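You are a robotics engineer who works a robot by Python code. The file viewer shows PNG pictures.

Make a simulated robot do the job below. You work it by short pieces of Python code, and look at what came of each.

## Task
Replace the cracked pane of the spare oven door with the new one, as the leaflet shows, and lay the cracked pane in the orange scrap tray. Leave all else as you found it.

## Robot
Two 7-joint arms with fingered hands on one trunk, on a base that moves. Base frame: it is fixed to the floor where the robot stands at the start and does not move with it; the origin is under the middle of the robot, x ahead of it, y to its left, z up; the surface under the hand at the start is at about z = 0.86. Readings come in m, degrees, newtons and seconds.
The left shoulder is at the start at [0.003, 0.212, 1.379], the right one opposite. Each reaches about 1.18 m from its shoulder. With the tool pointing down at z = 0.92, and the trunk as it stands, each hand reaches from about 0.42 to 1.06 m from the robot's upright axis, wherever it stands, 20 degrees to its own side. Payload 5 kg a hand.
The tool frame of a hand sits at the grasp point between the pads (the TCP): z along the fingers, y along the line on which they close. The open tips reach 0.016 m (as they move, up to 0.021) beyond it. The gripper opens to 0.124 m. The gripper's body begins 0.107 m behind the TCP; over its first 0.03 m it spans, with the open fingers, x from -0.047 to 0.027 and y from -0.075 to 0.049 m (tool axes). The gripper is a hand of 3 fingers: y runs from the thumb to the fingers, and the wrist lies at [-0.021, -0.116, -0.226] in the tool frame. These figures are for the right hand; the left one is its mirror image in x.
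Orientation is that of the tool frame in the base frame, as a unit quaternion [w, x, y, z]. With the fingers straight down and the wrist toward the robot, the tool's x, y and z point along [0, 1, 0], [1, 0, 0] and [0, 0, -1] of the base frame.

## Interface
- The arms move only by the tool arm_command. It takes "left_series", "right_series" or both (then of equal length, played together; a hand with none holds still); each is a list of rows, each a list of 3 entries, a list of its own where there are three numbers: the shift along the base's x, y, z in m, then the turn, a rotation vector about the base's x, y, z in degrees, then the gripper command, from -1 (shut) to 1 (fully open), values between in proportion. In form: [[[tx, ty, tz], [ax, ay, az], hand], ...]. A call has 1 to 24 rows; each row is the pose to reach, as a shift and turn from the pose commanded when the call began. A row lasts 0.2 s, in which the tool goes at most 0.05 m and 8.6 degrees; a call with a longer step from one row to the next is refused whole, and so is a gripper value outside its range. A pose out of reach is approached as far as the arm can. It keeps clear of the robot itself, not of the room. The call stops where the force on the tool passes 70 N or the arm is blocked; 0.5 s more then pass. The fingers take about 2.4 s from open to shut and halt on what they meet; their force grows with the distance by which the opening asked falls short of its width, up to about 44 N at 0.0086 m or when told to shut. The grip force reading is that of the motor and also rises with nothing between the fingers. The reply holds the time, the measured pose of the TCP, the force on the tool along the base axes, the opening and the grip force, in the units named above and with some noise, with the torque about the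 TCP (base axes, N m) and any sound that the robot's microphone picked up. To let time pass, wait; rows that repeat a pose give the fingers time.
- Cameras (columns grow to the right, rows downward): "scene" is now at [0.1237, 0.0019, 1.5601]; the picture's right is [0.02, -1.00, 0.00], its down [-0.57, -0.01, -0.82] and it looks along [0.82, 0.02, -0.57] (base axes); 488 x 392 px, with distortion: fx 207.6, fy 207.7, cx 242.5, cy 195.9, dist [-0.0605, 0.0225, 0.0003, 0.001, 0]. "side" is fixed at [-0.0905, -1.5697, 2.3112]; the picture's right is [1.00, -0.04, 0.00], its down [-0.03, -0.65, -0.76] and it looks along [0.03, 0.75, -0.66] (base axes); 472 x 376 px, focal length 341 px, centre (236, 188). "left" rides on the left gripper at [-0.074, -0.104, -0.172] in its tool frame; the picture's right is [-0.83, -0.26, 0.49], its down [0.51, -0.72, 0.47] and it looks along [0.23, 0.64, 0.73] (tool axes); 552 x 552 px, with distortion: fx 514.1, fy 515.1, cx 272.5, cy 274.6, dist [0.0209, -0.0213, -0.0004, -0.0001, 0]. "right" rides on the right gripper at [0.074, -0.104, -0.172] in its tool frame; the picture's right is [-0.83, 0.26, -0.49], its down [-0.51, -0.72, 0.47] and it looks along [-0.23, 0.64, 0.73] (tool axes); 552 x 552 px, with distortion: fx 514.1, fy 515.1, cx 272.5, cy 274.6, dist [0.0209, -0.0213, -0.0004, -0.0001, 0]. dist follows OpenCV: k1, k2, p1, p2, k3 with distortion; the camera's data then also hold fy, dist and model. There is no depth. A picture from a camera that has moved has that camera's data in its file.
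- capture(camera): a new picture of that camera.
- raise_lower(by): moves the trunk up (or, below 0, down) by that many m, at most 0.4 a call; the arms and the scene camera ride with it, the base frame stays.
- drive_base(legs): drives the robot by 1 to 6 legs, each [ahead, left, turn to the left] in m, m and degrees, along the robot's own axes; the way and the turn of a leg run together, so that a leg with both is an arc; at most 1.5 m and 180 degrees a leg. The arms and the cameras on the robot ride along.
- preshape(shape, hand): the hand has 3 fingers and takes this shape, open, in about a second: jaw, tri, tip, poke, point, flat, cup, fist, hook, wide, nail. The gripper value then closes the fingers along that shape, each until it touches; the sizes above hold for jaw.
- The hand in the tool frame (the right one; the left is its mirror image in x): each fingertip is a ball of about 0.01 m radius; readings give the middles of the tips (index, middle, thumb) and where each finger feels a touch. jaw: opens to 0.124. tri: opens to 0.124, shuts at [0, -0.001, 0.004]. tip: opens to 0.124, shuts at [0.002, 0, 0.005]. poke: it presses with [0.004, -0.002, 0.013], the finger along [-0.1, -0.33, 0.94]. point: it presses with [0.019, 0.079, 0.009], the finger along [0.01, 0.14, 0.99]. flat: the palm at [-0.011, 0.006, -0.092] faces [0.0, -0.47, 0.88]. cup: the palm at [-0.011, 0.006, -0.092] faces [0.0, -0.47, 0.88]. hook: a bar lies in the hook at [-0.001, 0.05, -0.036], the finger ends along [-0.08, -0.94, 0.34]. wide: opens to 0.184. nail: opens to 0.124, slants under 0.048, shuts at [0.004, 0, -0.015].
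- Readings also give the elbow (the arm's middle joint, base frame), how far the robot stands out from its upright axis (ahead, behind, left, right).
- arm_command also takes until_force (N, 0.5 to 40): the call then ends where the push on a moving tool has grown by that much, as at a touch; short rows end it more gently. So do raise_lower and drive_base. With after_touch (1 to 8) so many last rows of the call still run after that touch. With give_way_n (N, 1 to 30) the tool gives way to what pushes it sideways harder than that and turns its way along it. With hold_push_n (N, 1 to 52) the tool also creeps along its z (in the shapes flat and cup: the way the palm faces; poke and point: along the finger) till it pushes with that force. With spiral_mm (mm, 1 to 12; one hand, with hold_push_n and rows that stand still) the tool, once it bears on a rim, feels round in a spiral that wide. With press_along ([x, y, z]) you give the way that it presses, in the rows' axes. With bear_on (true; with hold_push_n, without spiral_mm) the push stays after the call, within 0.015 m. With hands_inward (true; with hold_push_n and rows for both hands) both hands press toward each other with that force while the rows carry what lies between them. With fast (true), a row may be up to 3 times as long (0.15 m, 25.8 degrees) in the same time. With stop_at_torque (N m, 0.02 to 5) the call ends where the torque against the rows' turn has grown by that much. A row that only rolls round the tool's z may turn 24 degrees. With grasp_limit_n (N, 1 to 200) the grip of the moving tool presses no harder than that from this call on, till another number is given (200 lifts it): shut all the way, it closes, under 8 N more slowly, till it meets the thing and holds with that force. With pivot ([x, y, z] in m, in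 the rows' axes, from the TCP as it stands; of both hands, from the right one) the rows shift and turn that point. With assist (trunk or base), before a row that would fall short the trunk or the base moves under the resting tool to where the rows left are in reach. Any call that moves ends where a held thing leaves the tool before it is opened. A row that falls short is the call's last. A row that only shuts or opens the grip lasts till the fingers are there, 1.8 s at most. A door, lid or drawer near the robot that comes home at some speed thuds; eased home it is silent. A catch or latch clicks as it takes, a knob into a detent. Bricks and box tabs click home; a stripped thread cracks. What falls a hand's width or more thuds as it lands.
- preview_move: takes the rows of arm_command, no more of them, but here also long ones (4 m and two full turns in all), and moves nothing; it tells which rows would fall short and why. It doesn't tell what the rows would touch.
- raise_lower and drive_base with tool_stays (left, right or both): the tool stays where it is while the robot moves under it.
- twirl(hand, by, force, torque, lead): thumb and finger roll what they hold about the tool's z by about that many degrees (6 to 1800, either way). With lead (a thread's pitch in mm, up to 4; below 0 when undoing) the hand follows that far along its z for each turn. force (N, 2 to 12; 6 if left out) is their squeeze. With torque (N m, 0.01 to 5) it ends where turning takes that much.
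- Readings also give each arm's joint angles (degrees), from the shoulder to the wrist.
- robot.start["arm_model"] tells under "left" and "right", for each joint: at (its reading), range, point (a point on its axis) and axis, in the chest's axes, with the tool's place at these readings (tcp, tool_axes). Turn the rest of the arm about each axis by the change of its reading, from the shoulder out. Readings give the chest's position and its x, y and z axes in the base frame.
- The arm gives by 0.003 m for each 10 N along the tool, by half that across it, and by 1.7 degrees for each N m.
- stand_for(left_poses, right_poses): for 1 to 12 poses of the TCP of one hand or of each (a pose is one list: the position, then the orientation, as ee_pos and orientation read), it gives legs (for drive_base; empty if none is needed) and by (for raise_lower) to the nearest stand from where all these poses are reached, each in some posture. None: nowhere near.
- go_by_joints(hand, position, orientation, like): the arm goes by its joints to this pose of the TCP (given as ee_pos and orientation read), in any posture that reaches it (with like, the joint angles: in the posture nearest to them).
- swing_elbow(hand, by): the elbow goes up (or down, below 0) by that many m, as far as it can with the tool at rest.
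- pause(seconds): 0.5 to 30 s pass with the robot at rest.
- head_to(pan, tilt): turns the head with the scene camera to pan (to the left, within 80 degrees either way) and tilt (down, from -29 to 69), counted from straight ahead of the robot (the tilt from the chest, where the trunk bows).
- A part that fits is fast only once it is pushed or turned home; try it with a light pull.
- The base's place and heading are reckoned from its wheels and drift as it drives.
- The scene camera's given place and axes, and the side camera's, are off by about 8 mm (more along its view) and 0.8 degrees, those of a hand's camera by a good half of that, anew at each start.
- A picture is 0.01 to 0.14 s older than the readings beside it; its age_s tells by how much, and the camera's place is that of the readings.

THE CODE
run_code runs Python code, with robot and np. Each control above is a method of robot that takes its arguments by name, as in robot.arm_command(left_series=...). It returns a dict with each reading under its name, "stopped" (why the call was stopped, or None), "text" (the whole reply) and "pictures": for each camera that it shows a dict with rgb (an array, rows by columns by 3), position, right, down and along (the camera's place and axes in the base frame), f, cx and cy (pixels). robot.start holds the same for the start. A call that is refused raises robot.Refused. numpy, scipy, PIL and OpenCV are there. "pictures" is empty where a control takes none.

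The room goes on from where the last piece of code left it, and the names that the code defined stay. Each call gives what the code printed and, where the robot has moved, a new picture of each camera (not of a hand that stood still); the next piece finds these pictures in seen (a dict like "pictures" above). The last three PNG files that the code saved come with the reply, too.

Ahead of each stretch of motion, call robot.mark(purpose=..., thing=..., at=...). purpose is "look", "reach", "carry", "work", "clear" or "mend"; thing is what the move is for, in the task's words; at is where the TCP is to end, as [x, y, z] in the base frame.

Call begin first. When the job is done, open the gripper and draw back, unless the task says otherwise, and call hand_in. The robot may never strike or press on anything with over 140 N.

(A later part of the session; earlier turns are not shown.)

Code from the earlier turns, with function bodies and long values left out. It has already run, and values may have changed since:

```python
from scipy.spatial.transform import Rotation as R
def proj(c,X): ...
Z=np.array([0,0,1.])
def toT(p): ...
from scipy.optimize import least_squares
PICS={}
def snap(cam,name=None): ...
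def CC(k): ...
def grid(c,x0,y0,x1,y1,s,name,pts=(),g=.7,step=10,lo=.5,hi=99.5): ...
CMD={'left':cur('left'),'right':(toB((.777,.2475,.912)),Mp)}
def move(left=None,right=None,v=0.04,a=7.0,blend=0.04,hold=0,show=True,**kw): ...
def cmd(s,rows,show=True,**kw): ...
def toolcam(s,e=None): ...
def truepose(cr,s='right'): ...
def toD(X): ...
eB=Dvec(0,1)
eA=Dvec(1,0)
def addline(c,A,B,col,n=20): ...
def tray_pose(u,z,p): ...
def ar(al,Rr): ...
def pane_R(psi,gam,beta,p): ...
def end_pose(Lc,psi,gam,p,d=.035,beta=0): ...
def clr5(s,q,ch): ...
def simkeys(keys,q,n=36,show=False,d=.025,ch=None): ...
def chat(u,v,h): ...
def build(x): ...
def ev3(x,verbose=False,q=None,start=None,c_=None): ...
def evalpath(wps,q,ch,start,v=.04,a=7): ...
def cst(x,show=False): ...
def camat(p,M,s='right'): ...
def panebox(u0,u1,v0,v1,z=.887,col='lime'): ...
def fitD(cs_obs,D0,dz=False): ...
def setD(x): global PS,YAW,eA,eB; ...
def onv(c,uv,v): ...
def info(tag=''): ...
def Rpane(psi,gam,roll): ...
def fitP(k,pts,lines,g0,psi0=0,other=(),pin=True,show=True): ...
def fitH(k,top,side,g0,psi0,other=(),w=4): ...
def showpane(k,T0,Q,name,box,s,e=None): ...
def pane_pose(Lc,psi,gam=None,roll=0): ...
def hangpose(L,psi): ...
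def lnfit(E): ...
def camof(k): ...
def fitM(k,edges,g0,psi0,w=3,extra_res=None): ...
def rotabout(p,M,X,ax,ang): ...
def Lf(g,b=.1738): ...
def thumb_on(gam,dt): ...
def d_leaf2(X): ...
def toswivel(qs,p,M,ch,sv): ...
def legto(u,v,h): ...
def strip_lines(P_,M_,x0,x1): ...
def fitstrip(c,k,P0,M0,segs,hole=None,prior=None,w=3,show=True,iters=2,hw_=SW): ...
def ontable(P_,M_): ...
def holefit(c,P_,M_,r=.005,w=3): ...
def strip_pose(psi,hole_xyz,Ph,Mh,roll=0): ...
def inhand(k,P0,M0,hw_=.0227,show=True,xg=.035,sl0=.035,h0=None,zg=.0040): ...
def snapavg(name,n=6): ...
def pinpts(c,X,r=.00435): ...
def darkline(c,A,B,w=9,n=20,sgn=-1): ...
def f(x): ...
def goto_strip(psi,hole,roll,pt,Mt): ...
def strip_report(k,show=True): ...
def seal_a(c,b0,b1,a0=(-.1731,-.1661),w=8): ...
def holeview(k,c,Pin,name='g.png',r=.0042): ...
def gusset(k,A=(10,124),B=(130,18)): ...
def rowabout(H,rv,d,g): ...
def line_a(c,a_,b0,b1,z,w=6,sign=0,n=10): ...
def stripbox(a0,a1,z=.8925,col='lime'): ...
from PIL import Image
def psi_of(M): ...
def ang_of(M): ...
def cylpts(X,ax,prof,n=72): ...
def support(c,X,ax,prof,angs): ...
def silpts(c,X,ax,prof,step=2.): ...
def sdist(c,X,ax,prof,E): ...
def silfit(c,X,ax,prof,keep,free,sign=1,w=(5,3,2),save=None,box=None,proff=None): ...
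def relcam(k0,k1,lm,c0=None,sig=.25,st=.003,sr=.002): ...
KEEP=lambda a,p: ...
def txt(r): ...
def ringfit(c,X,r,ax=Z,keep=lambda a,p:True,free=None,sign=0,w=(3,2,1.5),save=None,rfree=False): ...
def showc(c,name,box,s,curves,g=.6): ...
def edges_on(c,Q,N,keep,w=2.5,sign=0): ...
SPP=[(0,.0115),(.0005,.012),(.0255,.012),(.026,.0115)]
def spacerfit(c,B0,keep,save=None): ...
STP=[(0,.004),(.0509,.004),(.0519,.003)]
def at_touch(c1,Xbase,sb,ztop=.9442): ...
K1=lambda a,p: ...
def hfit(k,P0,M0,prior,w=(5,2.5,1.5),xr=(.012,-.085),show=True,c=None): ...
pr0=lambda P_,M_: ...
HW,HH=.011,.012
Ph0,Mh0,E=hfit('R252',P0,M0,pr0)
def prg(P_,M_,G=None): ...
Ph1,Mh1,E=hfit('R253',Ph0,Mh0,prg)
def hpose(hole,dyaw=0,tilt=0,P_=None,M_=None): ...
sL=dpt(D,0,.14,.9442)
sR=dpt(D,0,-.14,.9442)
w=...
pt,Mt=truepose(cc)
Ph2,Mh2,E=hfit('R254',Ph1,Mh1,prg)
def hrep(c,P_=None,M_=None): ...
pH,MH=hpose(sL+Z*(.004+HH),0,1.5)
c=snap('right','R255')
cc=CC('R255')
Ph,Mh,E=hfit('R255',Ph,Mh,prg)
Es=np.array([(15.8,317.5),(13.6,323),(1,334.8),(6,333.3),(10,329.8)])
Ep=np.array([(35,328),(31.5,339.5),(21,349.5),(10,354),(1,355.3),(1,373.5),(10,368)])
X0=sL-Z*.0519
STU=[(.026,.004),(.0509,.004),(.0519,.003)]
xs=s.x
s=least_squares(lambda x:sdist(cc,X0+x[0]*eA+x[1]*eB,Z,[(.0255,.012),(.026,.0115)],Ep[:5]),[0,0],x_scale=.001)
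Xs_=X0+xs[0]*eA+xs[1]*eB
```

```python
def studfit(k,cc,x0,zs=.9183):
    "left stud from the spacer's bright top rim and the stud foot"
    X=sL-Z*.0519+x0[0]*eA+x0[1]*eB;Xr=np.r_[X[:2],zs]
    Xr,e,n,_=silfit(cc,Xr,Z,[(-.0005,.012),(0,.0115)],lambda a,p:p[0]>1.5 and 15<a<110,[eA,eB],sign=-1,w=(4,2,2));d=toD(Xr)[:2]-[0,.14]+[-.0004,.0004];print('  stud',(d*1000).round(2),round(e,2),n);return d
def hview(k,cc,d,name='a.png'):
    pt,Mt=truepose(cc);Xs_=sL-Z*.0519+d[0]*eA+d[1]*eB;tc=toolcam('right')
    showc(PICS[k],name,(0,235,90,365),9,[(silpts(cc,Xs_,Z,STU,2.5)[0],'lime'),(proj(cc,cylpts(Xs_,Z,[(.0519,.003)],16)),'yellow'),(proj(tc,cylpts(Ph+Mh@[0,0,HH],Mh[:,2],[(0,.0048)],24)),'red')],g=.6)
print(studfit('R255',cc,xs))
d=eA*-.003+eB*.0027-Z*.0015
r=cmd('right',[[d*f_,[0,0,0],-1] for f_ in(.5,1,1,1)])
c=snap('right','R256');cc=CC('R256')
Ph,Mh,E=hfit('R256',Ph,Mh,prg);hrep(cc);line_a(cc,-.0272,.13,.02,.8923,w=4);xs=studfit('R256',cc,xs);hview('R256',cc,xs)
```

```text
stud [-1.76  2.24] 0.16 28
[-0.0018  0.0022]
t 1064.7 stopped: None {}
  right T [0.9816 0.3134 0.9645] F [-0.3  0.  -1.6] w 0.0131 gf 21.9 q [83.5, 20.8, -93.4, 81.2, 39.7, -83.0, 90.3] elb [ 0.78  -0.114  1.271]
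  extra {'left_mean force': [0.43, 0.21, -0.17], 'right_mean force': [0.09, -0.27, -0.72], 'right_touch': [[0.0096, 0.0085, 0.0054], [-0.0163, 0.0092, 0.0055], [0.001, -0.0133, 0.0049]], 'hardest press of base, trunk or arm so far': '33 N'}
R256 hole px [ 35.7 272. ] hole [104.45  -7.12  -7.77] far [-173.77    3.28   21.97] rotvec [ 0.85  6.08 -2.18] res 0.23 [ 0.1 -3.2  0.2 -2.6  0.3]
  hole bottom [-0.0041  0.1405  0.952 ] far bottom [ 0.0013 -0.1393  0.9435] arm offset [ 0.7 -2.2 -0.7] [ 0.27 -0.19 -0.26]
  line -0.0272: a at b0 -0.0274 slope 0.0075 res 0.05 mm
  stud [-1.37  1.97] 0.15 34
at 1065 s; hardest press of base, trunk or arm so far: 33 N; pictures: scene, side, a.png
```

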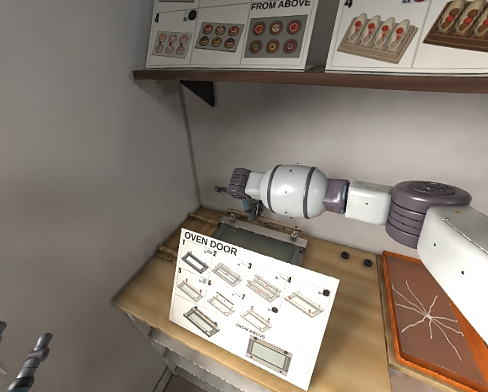

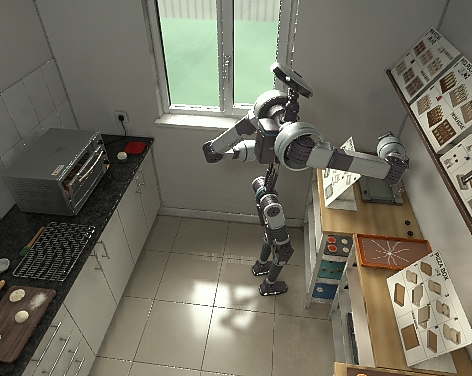

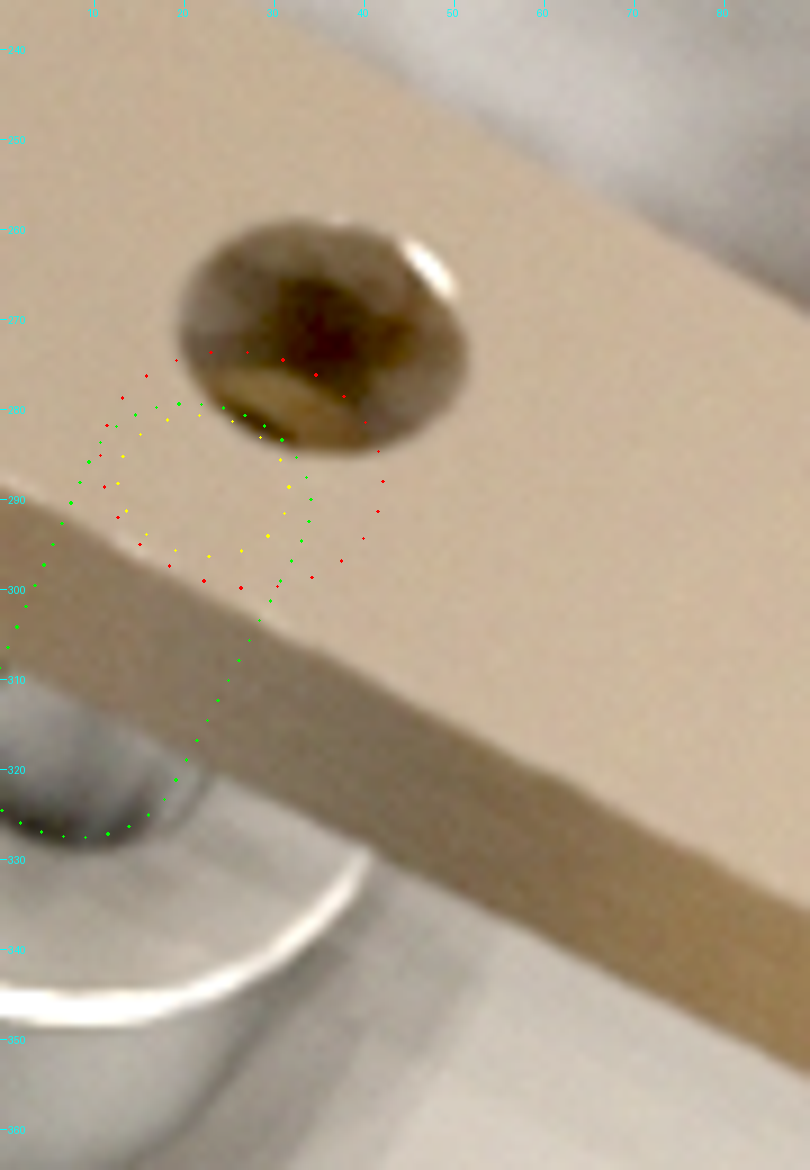

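```python
Ph,Mh,E=hfit('R255',Ph2,Mh2,prg);Ph5,Mh5=Ph.copy(),Mh.copy()
a_,b_=hrep(cc);print('needed',(xs+[0,.14]-a_[:2])*1000)
Pb,Mb,E=hfit('R256',Ph5,Mh5,prg,w=(1.5,1.2));hrep(cc,Pb,Mb)
grid(c,0,200,300,460,4,'b.png',[tuple(e) for e in E],g=.7,step=20)
hview('R256',cc,xs)
```

```text
R255 hole px [ 35.4 272.2] hole [105.28  -4.52  -2.18] far [-174.29   -1.05   13.06] rotvec [ 1.63  3.11 -0.76] res 0.09 [-0.4  0.   0.4 -1.1  1.1]
  hole bottom [-0.0015  0.1403  0.9465] far bottom [-0.0035 -0.1397  0.9523] arm offset [ 0.7 -2.2 -0.7] [ 0.27 -0.19 -0.26]
needed [0.152 1.692]
R256 hole px [ 35.5 272.1] hole [105.19  -4.81  -2.84] far [-174.28   -0.63   14.02] rotvec [ 1.47  3.44 -0.9 ] res 0.17 [-0.4 -0.1  0.3 -1.3  0.9]
  hole bottom [-0.0018  0.1403  0.9471] far bottom [-0.003  -0.1397  0.9514] arm offset [ 0.7 -2.2 -0.7] [ 0.27 -0.19 -0.26]
at 1065 s; hardest press of base, trunk or arm so far: 33 N; pictures: b.png, a.png
```

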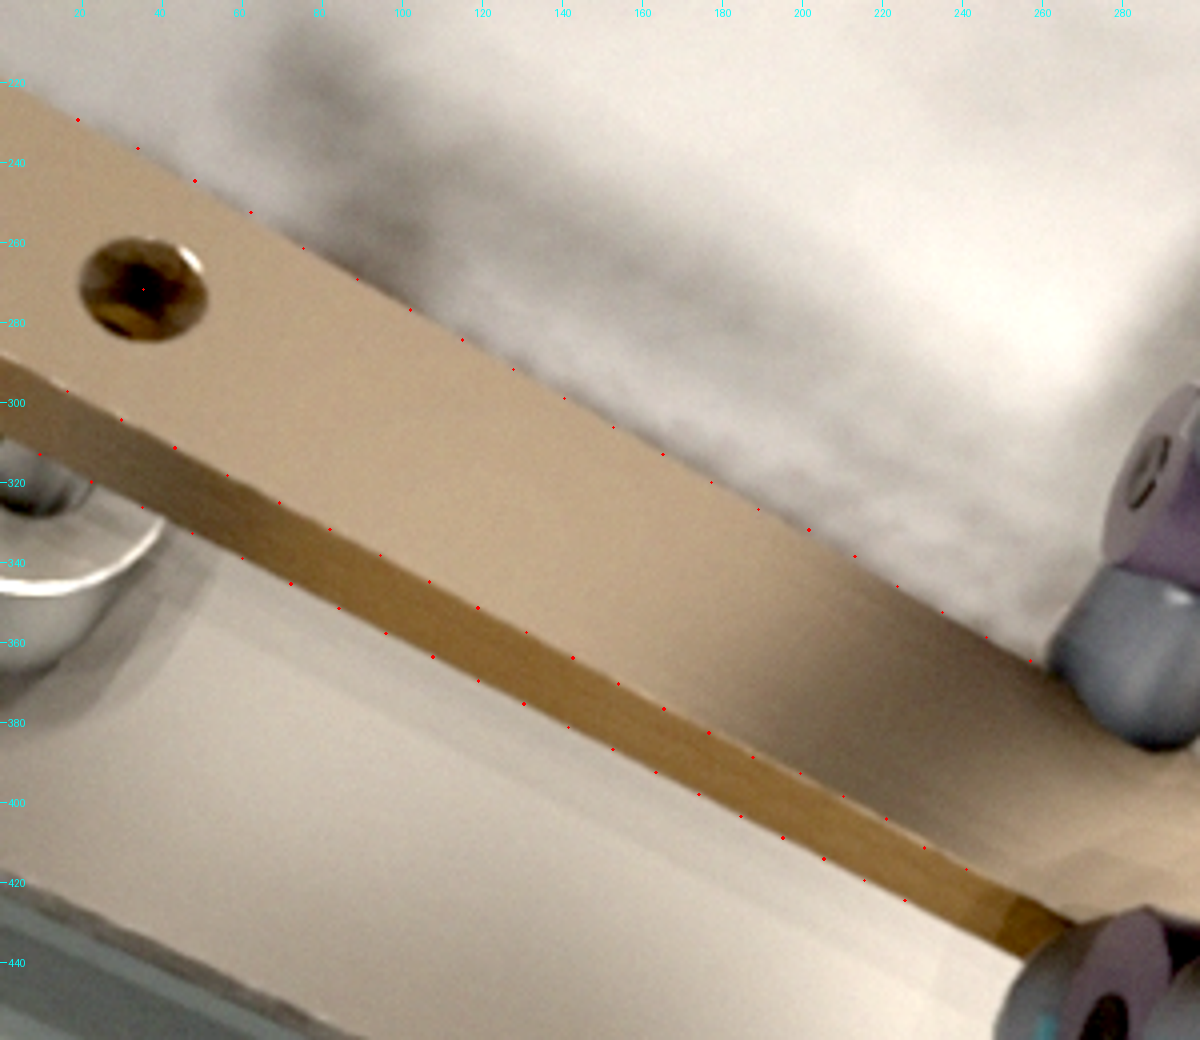

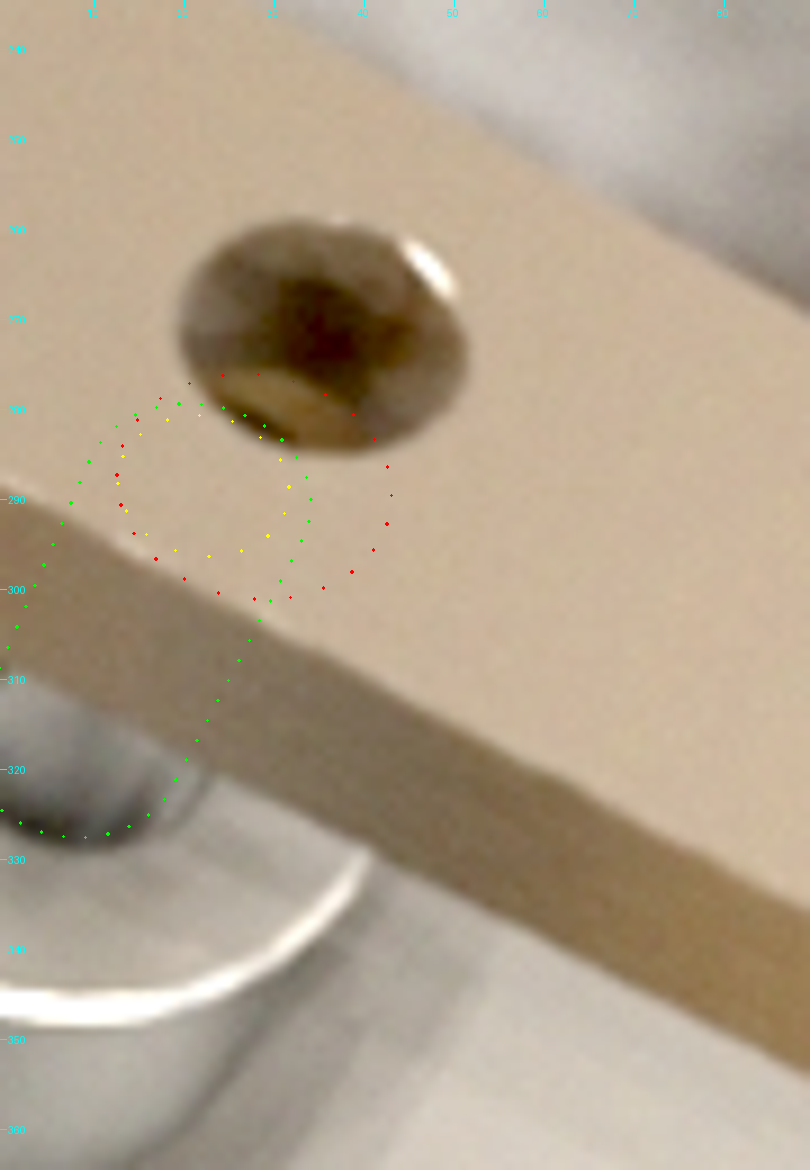

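```python
def hole_cmd(): p,M=CMD['right'];return p+M@(Ph+Mh@[0,0,HH])
H=hole_cmd();d=eA*.0003+eB*.0017
rows=[rowabout(H,-eA*a_,d*f_-Z*z,-1) for a_,f_,z in((.3,.6,.0003),(.6,1,.0008),(.6,1,.0015),(.6,1,.0015),(.6,1,.0015))]
p,M=CMD['right'];print('far end change',(R.from_rotvec(-eA*.6,degrees=True).as_matrix()@(M@Mh@[-.28,0,0]))[2]-(M@Mh@[-.28,0,0])[2])
r=cmd('right',rows)
c=snap('right','R257');cc=CC('R257')
Pb,Mb,E=hfit('R257',Ph5,Mh5,prg,w=(1.5,1.2));a_,b_=hrep(cc);line_a(cc,-.0272,.13,.02,.8923,w=4);xs=studfit('R257',cc,xs);hview('R257',cc,xs);print('needed',(xs+[0,.14]-a_[:2])*1000)
```

```text
far end change 0.002930683406321609
t 1065.8 stopped: None {}
  right T [0.9833 0.3159 0.9636] F [-0.5  1.1 -1.6] w 0.0126 gf 21.6 q [83.5, 20.2, -93.4, 80.4, 40.1, -83.3, 89.6] elb [ 0.778 -0.108  1.271]
  extra {'left_mean force': [-0.04, -0.14, 0.39], 'right_mean force': [-0.15, -0.24, -1.5], 'right_touch': [[0.0081, 0.0077, 0.0052], [-0.0164, 0.0094, 0.0056], [0.0002, -0.0136, 0.0034]], 'hardest press of base, trunk or arm so far': '33 N'}
R257 hole px [ 34.3 275.1] hole [104.93  -5.92  -2.8 ] far [-174.52    0.91   13.4 ] rotvec [ 1.21  3.3  -1.43] res 0.19 [-0.3 -0.4 -0.2 -2.6  0.7]
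  hole bottom [-0.0011  0.1424  0.9453] far bottom [-0.0023 -0.1375  0.954 ] arm offset [ 1.2 -1.8 -0.4] [ 0.34  0.07 -0.13]
  line -0.0272: a at b0 -0.0271 slope 0.0039 res 0.04 mm
  stud [-1.04  2.25] 0.16 37
needed [ 0.0252 -0.1503]
at 1066 s; hardest press of base, trunk or arm so far: 33 N; pictures: scene, side, a.png
```

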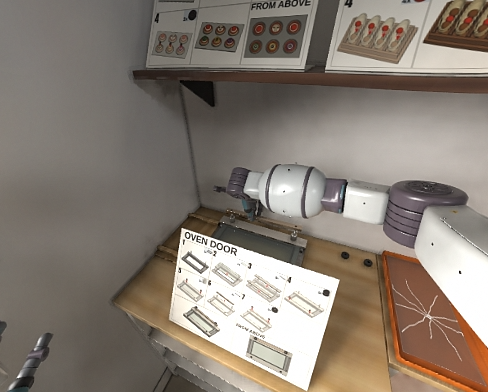

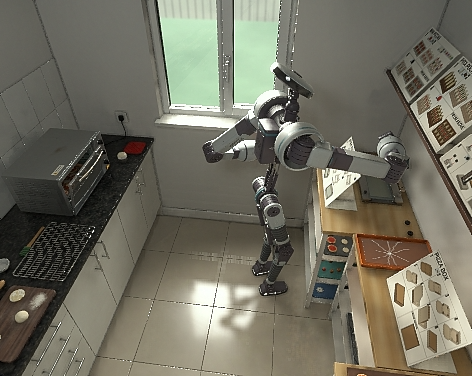

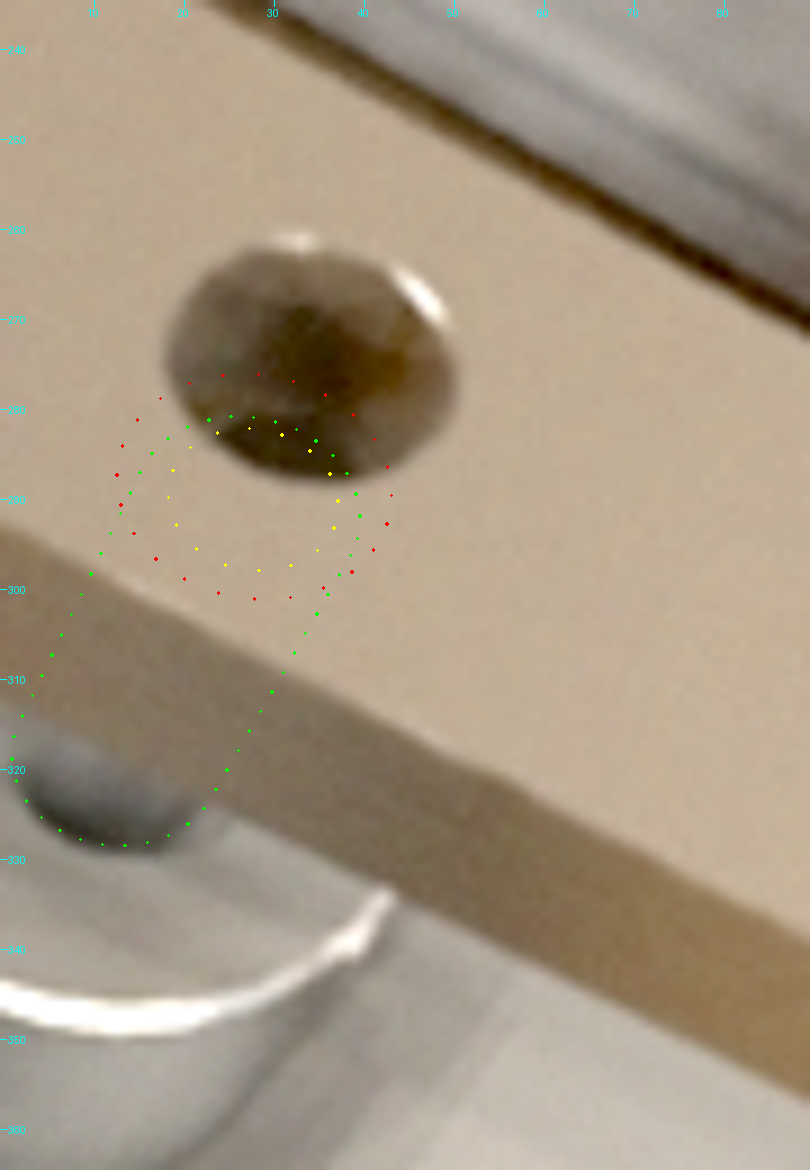

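```python
r=cmd('right',[[eA*.0004-Z*z,[0,0,0],-1] for z in(.0015,.003,.0045,.0045,.0045)])
c=snap('right','R258');cc=CC('R258')
Ph,Mh,E=hfit('R258',Pb,Mb,prg,w=(2.5,1.5,1.2));a_,b_=hrep(cc);line_a(cc,-.0272,.13,.02,.8923,w=4);xs=studfit('R258',cc,xs);hview('R258',cc,xs);print('needed',(xs+[0,.14]-a_[:2])*1000)
```

```text
t 1066.9 stopped: None {}
  right T [0.9835 0.3157 0.9604] F [-0.5  0.  -1. ] w 0.0126 gf 21.5 q [83.2, 20.1, -93.4, 80.1, 39.8, -83.1, 89.7] elb [ 0.78  -0.108  1.266]
  extra {'left_mean force': [0.1, -0.44, -0.19], 'right_mean force': [0.21, 0.01, -1.66], 'right_touch': [[0.0085, 0.007, 0.0053], [-0.0161, 0.0098, 0.0059], [0.0001, -0.0133, 0.0043]], 'hardest press of base, trunk or arm so far': '33 N'}
R258 hole px [ 35.1 273.9] hole [104.58  -6.65  -5.02] far [-174.39    2.53   17.13] rotvec [ 1.66  4.51 -1.95] res 0.10 [-0.5 -0.  -0.2 -3.4  1. ]
  hole bottom [-0.0029  0.1435  0.944 ] far bottom [ 0.002  -0.1364  0.9459] arm offset [ 1.3 -0.6 -0. ] [ 0.34  0.08 -0.05]
  line -0.0272: a at b0 -0.0272 slope 0.0034 res 0.04 mm
  stud [-1.21  3.5 ] 0.17 38
needed [ 1.7298 -0.0246]
at 1067 s; hardest press of base, trunk or arm so far: 33 N; pictures: scene, right, side, a.png
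```

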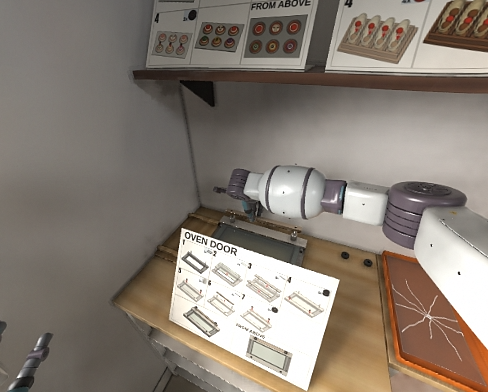

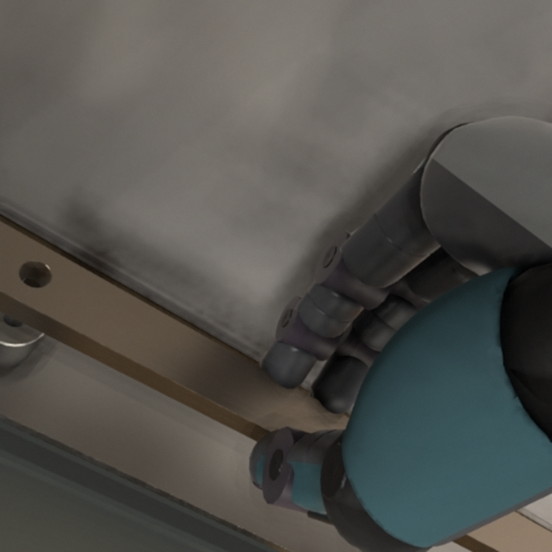

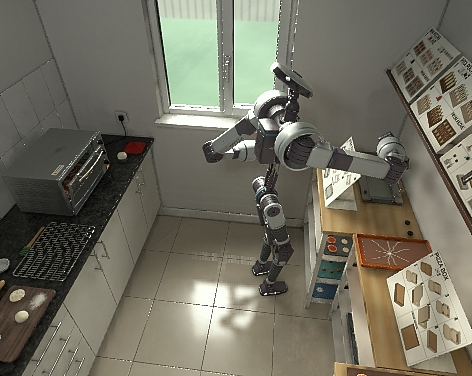

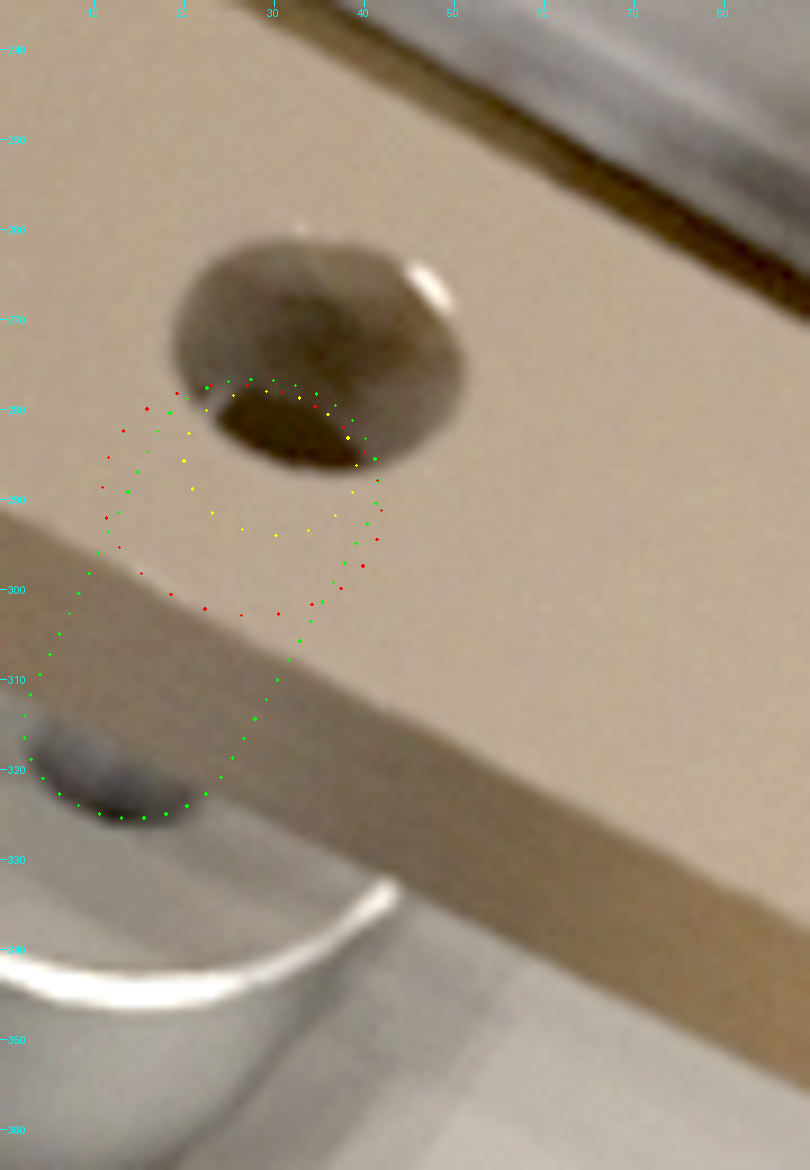

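```python
W=Image.new('RGB',(3*644,644))
for i,k in enumerate(['R256','R257','R258']):
    a=PICS[k]['rgb'][254:300,12:58].astype(float);l,h=np.percentile(a,.2),np.percentile(a,45);im=Image.fromarray((np.clip((a-l)/(h-l),0,1)**.8*255).astype(np.uint8)).resize((644,644),Image.BICUBIC);W.paste(im,(644*i,0))
W.save('a.png')
# apparent widths of the handle (far-top edge to near-top and near-bottom edges) as a depth gauge
tc=toolcam('right')
for k in ['R252','R253','R254','R255','R256','R257','R258']:
    c_=dict(tc,rgb=PICS[k]['rgb']);P_,M_,E=hfit(k,*( (Ph0,Mh0) if k in('R252','R253') else (Ph5,Mh5) if k<'R257' else (Pb,Mb)),prg,w=(1.8,1.2),show=False)
    ls=[np.polyfit(E[i*20:(i+1)*20,0],E[i*20:(i+1)*20,1],2) for i in range(3)]
    print(k,[np.round([np.polyval(l,x) for l in ls]-np.polyval(ls[0],x)*np.array([0,1,1]),2).tolist() for x in(30,130,220)],(P_*1000).round(1),R.from_matrix(M_).as_rotvec(degrees=True).round(2))
```

```text
R252 [[247.92, 66.71, 84.45], [300.09, 63.04, 79.96], [347.06, 58.97, 76.3]] [105.6  -5.6   2.4] [ 1.93  0.59 -1.51]
R253 [[245.34, 67.88, 86.22], [299.06, 62.82, 80.8], [346.37, 59.62, 77.06]] [105.5  -6.4  -0.5] [ 2.6   2.1  -1.97]
R254 [[236.75, 68.52, 87.77], [293.2, 64.68, 82.44], [344.28, 61.06, 77.64]] [105.3  -4.8  -2.2] [ 1.34  3.11 -0.87]
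R255 [[236.13, 68.42, 87.74], [292.88, 64.49, 82.47], [344.26, 60.72, 77.55]] [105.3  -4.5  -2.2] [ 1.62  3.12 -0.76]
R256 [[234.78, 69.82, 89.03], [292.85, 64.51, 82.46], [343.9, 61.1, 77.9]] [105.2  -4.8  -2.8] [ 1.44  3.45 -0.91]
R257 [[239.04, 69.27, 88.22], [295.04, 64.73, 82.5], [344.14, 61.81, 78.43]] [104.8  -6.4  -3.6] [ 1.31  3.73 -1.73]
R258 [[237.32, 69.48, 89.35], [293.91, 64.93, 82.8], [343.63, 61.8, 79.01]] [104.6  -6.6  -5. ] [ 1.68  4.47 -1.92]
at 1067 s; hardest press of base, trunk or arm so far: 33 N; pictures: a.png
```

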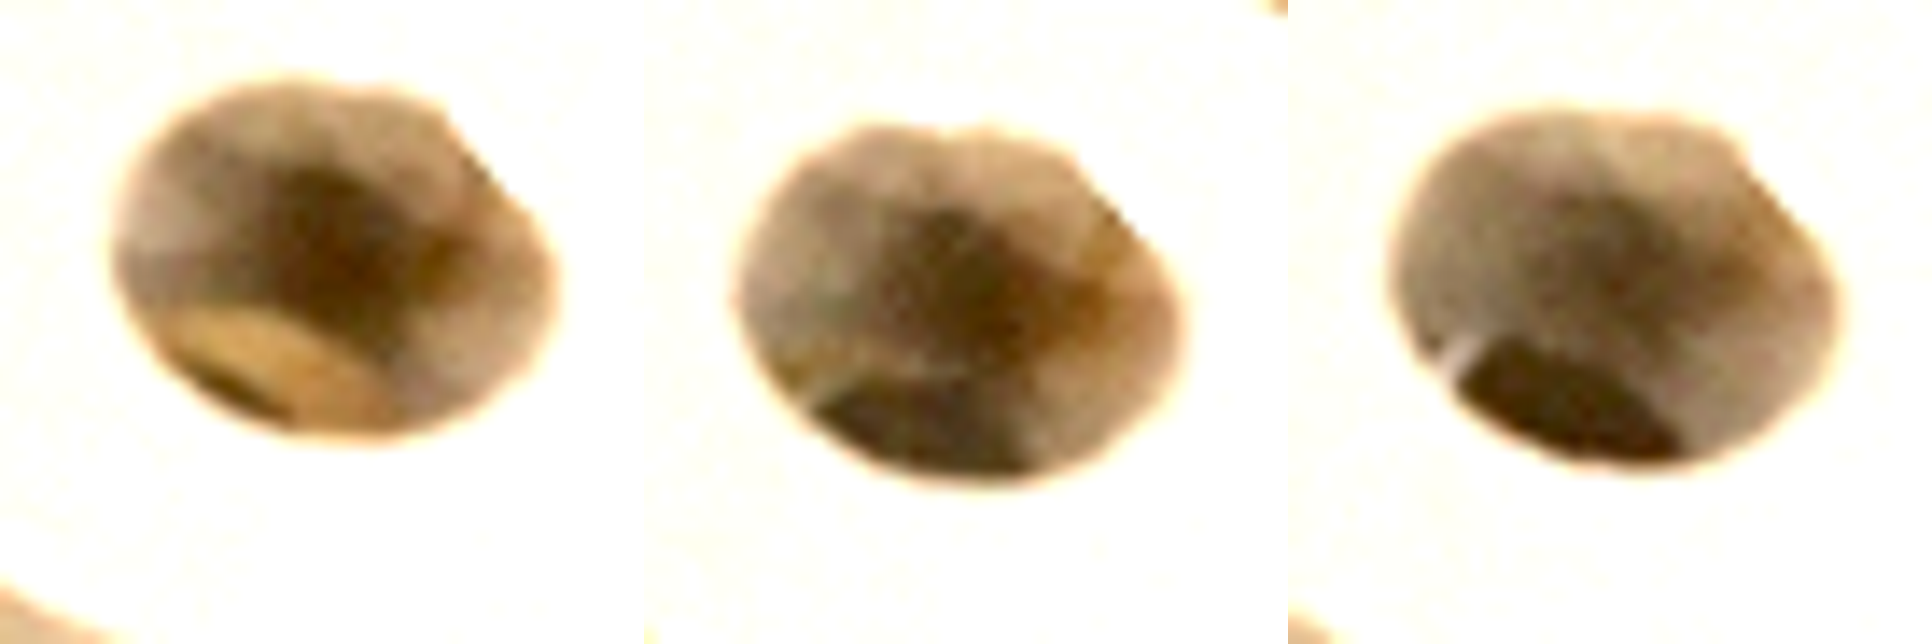

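```python
H=hole_cmd();d=eA*.0014
r=cmd('right',[rowabout(H,-eA*a_,d*f_,-1) for a_,f_ in((.5,.6),(.9,1),(.9,1),(.9,1))])
c=snap('right','R259');cc=CC('R259');P8,M8=Ph.copy(),Mh.copy()
Ph,Mh,E=hfit('R259',Ph,Mh,prg,w=(2.5,1.5,1.2));a_,b_=hrep(cc);line_a(cc,-.0272,.13,.02,.8923,w=4);xs=studfit('R259',cc,xs);hview('R259',cc,xs);print('needed',(xs+[0,.14]-a_[:2])*1000)
```

```text
t 1067.8 stopped: None {}
  right T [0.9855 0.3168 0.9605] F [ 0.7 -0.4 -1.1] w 0.0127 gf 22.0 q [83.4, 19.5, -93.6, 79.5, 39.8, -83.6, 88.9] elb [ 0.777 -0.104  1.267]
  extra {'left_mean force': [-0.46, 0.05, -0.01], 'right_mean force': [-0.09, -0.59, -1.05], 'right_touch': [[0.0082, 0.0074, 0.0055], [-0.0158, 0.0095, 0.0068], [0.0001, -0.0139, 0.0032]], 'hardest press of base, trunk or arm so far': '33 N'}
R259 hole px [ 36.2 271.9] hole [104.59  -6.13  -5.58] far [-174.3     1.28   18.29] rotvec [ 1.74  4.87 -1.59] res 0.14 [-0.7  0.1  0.1 -3.2  1.1]
  hole bottom [-0.0015  0.1443  0.9436] far bottom [ 0.0027 -0.1356  0.9486] arm offset [ 1.1  0.1 -0.8] [ 0.2  -0.22  0.15]
  line -0.0272: a at b0 -0.0267 slope 0.0052 res 0.06 mm
  stud [-0.89  3.2 ] 0.16 38
needed [ 0.6084 -1.0899]
at 1068 s; hardest press of base, trunk or arm so far: 33 N; pictures: scene, side, a.png
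```

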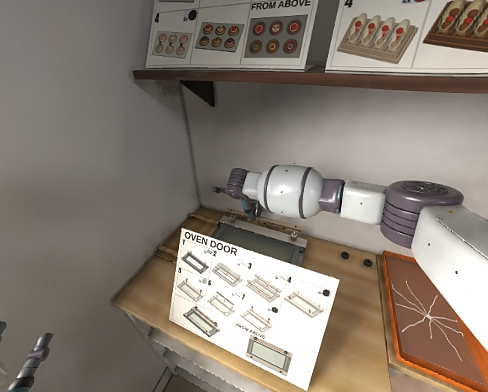

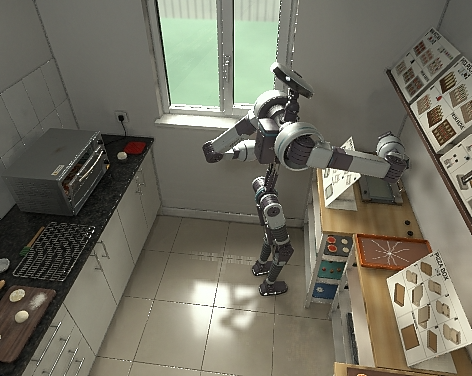

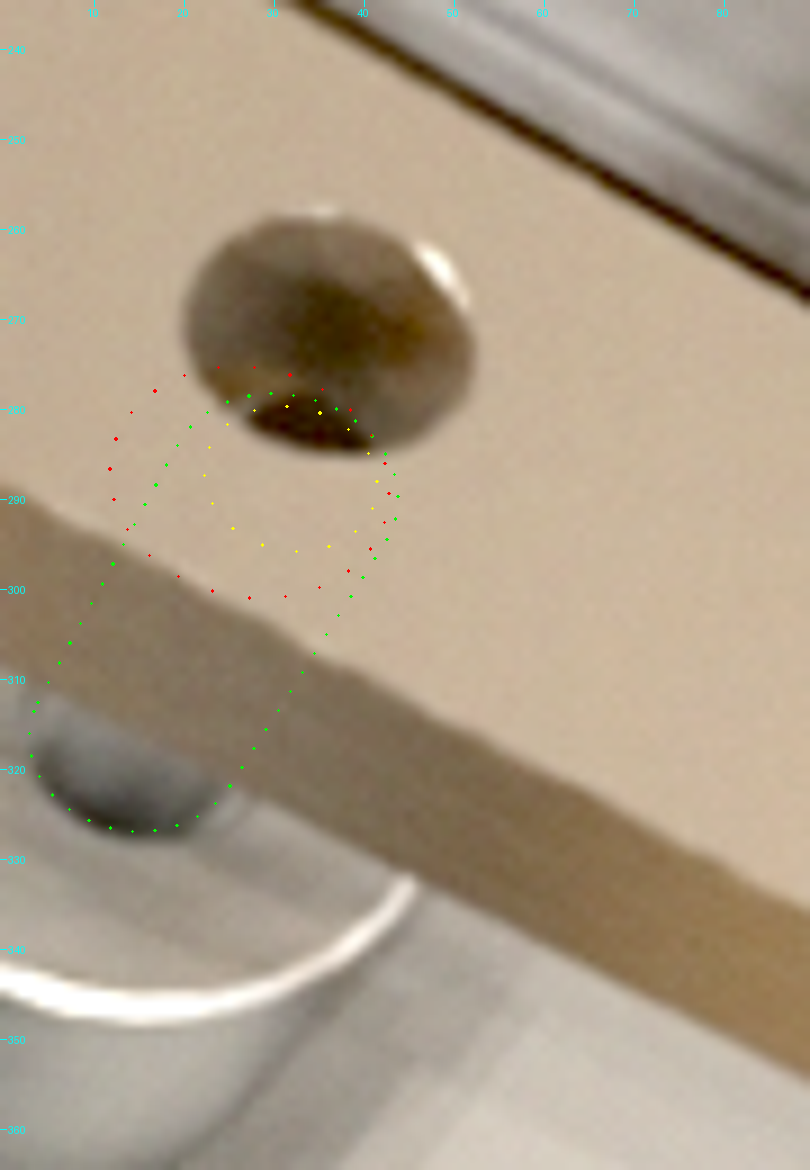

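```python
d=eA*.0011-eB*.0011
r=cmd('right',[[d*f_+Z*z,[0,0,0],-1] for f_,z in((.6,.0004),(1,.0004),(1,0),(1,0))])
c=snap('right','R260');cc=CC('R260');P9,M9=Ph.copy(),Mh.copy();info()
Ph,Mh,E=hfit('R260',Ph,Mh,prg,w=(2.5,1.5,1.2));a_,b_=hrep(cc);line_a(cc,-.0272,.13,.02,.8923,w=4);xs=studfit('R260',cc,xs);hview('R260',cc,xs);print('needed',(xs+[0,.14]-a_[:2])*1000)
```

```text
t 1068.7 stopped: None {}
  right T [0.986  0.3144 0.9608] F [-0.8  0.7 -0.5] w 0.0125 gf 21.8 q [83.4, 19.7, -93.6, 79.5, 39.8, -83.5, 88.8] elb [ 0.779 -0.103  1.269]
  extra {'right_touch': [[0.0079, 0.0082, 0.0046], [-0.0151, 0.0087, 0.006], [0.0015, -0.0143, 0.004]], 'hardest press of base, trunk or arm so far': '33 N'}
 F [-0.8  0.7 -0.5] tq [ 0.04 -0.02  0.01] w 0.0125 gf 21.8
  tips [[8.9, 14.0, 5.5], [-14.9, 16.2, 4.5], [0.3, -20.8, 4.0]] touch rel [[-1.0, -5.8, -0.9], [-0.2, -7.5, 1.5], [1.2, 6.5, 0.0]] torque [ 0.04 -0.02  0.01]
R260 hole px [ 38.  268.4] hole [104.7  -5.   -6.2] far [-174.06   -0.79   19.78] rotvec [ 1.9   5.31 -0.95] res 0.19 [-0.3 -0.4  0.5 -2.4  1.3]
  hole bottom [-0.0004  0.1423  0.9444] far bottom [ 0.0002 -0.1376  0.9476] arm offset [-0.1 -1.  -0.5] [ 0.13 -0.12  0.06]
  line -0.0272: a at b0 -0.0278 slope 0.0066 res 0.07 mm
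  stud [-1.8   2.34] 0.14 35
needed [-1.3632 -0.0066]
at 1069 s; hardest press of base, trunk or arm so far: 33 N; pictures: scene, side, a.png
```

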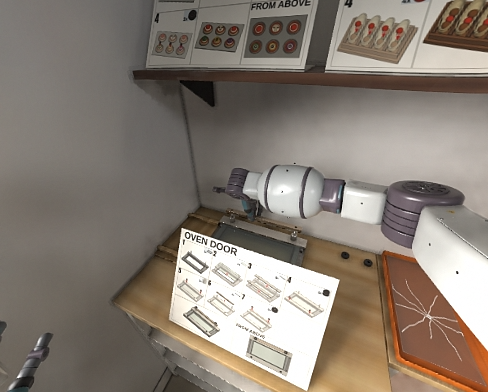

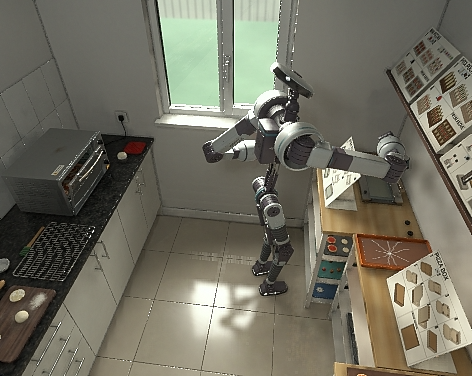

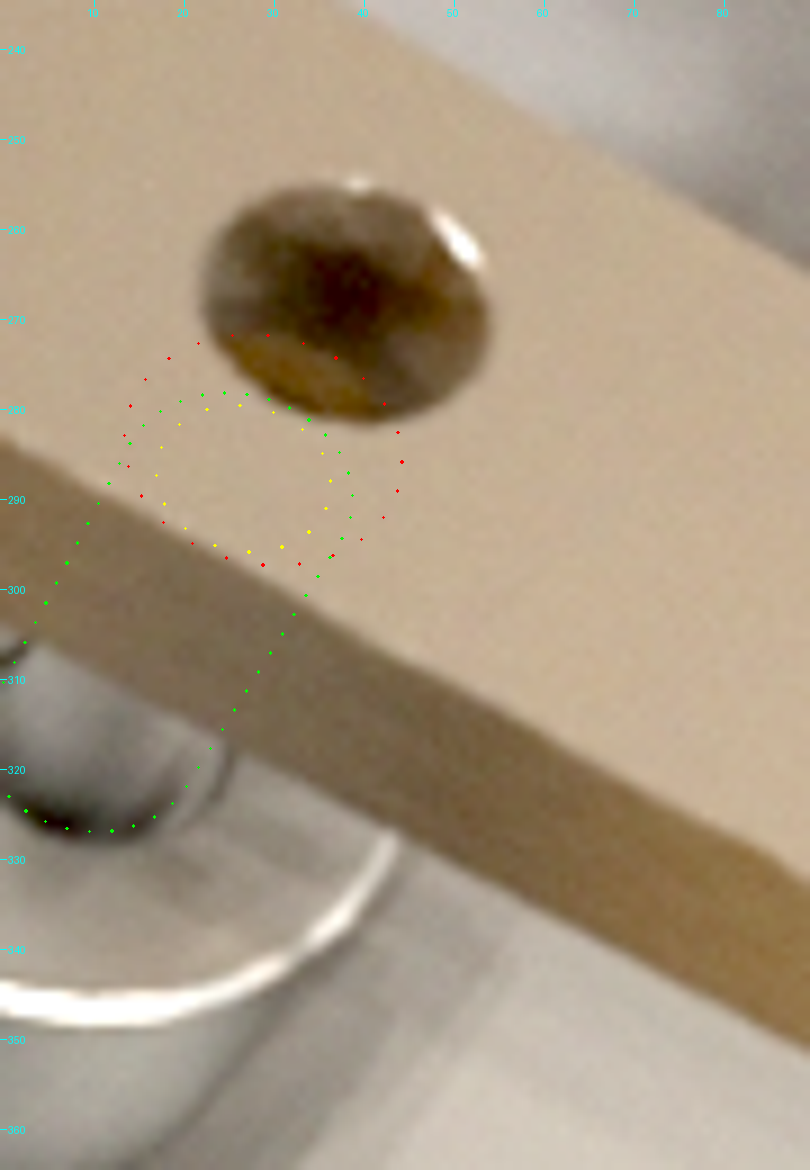

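```python
H=hole_cmd();d=-eA*.0012
p,M=CMD['right'];far=M@Mh@[-.28,0,0];print('far shift',toT(R.from_rotvec(-Z*.4,degrees=True).as_matrix()@far-far))
r=cmd('right',[rowabout(H,-Z*.4*f_,d*f_-Z*z,-1) for f_,z in((.6,0),(1,0),(1,.001),(1,.002),(1,.002))])
c=snap('right','R261');cc=CC('R261');info()
Ph,Mh,E=hfit('R261',Ph,Mh,prg,w=(3,1.5,1.2));a_,b_=hrep(cc);line_a(cc,-.0272,.13,.02,.8923,w=4);xs=studfit('R261',cc,xs);hview('R261',cc,xs);print('needed',(xs+[0,.14]-a_[:2])*1000)
```

```text
far shift [-0.002  0.     0.   ]
t 1070.0 stopped: None {}
  right T [0.9839 0.3151 0.9592] F [ 0.1  0.3 -1.2] w 0.0126 gf 21.9 q [83.2, 19.6, -93.6, 79.6, 39.6, -83.9, 89.3] elb [ 0.779 -0.104  1.267]
  extra {'right_touch': [[0.0081, 0.0081, 0.0044], [-0.0143, 0.0088, 0.0084], [0.0004, -0.0135, 0.0051]], 'hardest press of base, trunk or arm so far': '33 N'}
 F [ 0.1  0.3 -1.2] tq [-0.04 -0.01 -0.03] w 0.0126 gf 21.9
  tips [[8.9, 14.0, 5.5], [-14.3, 15.6, 3.7], [0.3, -20.8, 4.0]] touch rel [[-0.8, -5.9, -1.1], [0.0, -6.8, 4.7], [0.1, 7.3, 1.1]] torque [-0.04 -0.01 -0.03]
R261 hole px [ 38.6 265.8] hole [104.27  -6.69 -10.67] far [-172.98    5.32   26.59] rotvec [ 0.45  7.64 -2.5 ] res 0.65 [-0.8  0.4  0.  -1.7 -0.1]
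  hole bottom [-0.0024  0.1422  0.9469] far bottom [ 0.0041 -0.1376  0.9384] arm offset [ 0.5 -1.7 -0.7] [ 0.27 -0.01  0.02]
  line -0.0272: a at b0 -0.0275 slope 0.0056 res 0.06 mm
  stud [-1.39  2.33] 0.15 36
needed [1.0372 0.1046]
at 1070 s; hardest press of base, trunk or arm so far: 33 N; pictures: scene, side, a.png
```

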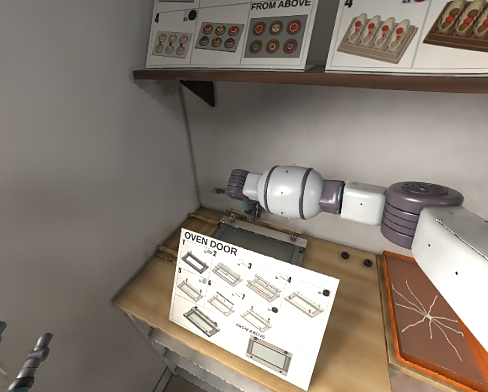

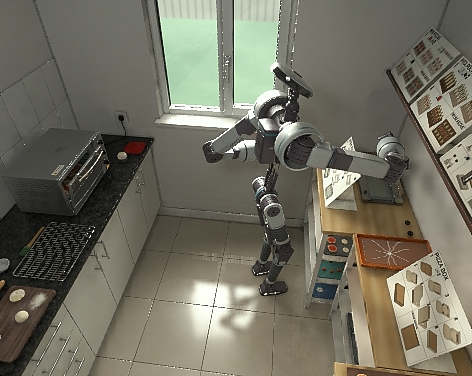

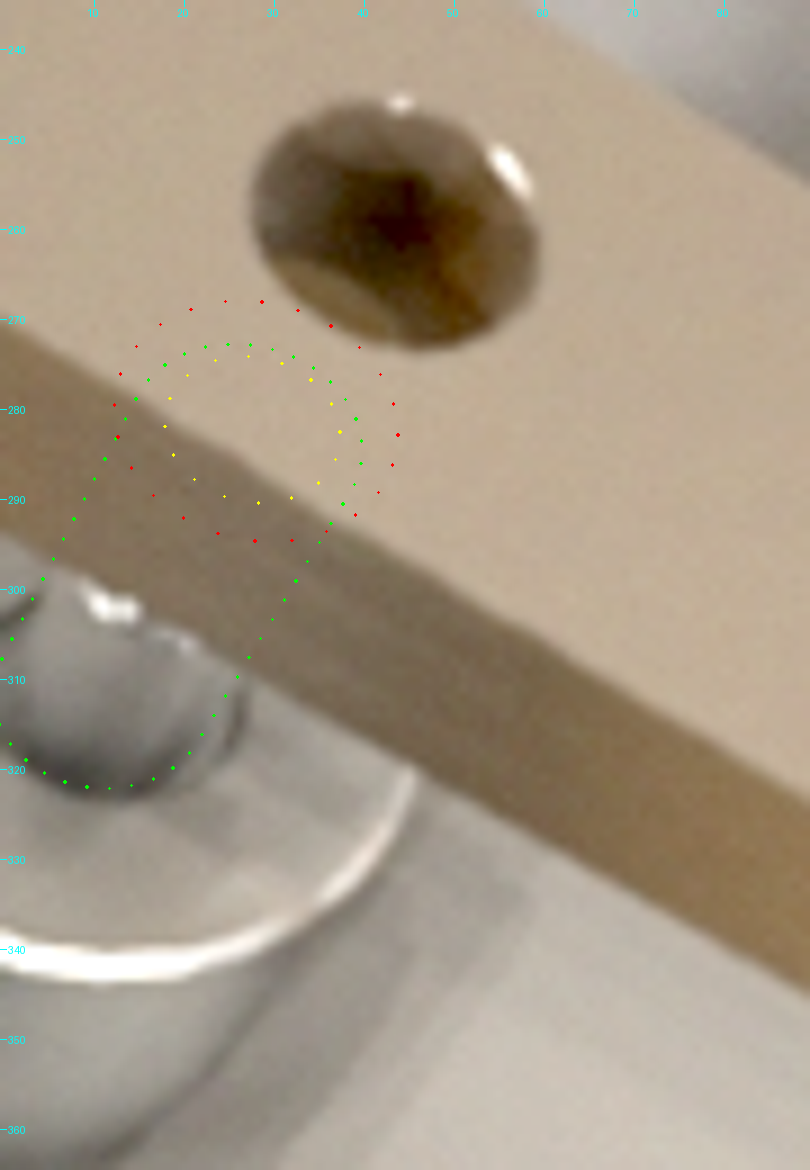

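```python
def hinit(P_,M_,px,fr=.5):
    "turn about the grip (roll and yaw in the given proportion) till the hole lands near px"
    tc=toolcam('right');G=P_+M_@[-.106,0,0]
    def un(x): Rm=R.from_rotvec([0,x[0],x[1]]).as_matrix();return G+Rm@(P_-G)+[x[2],0,0],Rm@M_
    s=least_squares(lambda x:np.r_[proj(tc,un(x)[0])[0]-px,(x[0]*(1-fr)-x[1]*fr)/.01,x[2]/.0003],[0,0,0],x_scale=[.01,.01,.001]);return un(s.x)
Pq,Mq,_=hfit('R260',P9,M9,prg,w=(4,1.5,1.2))
for fr in(.3,.6):
    Ph,Mh,E=hfit('R261',*hinit(Pq,Mq,(43.5,259.5),fr),prg,w=(3,1.5,1.2));a_,b_=hrep(cc)
grid(c,0,170,400,480,3,'b.png',[tuple(e) for e in E],g=.7,step=20)
cS=snap('scene','S261');cS_=camof('S261');pt,Mt=truepose(cc)
pts=[(*proj(cS_,pt+Mt@(Ph+Mh@[x,-HW,0]))[0],'red') for x in np.linspace(-.305,.025,23)]+[(*proj(cS_,s_)[0],'lime') for s_ in(sL,sR)]
grid(cS,215,195,315,250,16,'a.png',pts,g=.8,step=5)
```

```text
R260 hole px [ 38.  268.4] hole [104.69  -5.02  -6.24] far [-174.06   -0.75   19.81] rotvec [ 1.94  5.32 -0.97] res 0.19 [-0.3 -0.4  0.5 -2.5  1.3]
R261 hole px [ 43.6 259.8] hole [104.01  -4.49 -11.66] far [-173.13   -2.04   28.18] rotvec [ 3.51  8.16 -0.75] res 0.14 [-0.8  0.2 -0.  -2.8  2.7]
  hole bottom [-0.0009  0.1421  0.948 ] far bottom [-0.0038 -0.1376  0.9366] arm offset [ 0.5 -1.7 -0.7] [ 0.27 -0.01  0.02]
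R261 hole px [ 43.6 259.8] hole [104.01  -4.48 -11.65] far [-173.13   -2.04   28.18] rotvec [ 3.53  8.16 -0.75] res 0.13 [-0.8  0.2  0.  -2.8  2.7]
  hole bottom [-0.0009  0.1421  0.948 ] far bottom [-0.0038 -0.1376  0.9366] arm offset [ 0.5 -1.7 -0.7] [ 0.27 -0.01  0.02]
at 1070 s; hardest press of base, trunk or arm so far: 33 N; pictures: b.png, a.png
```

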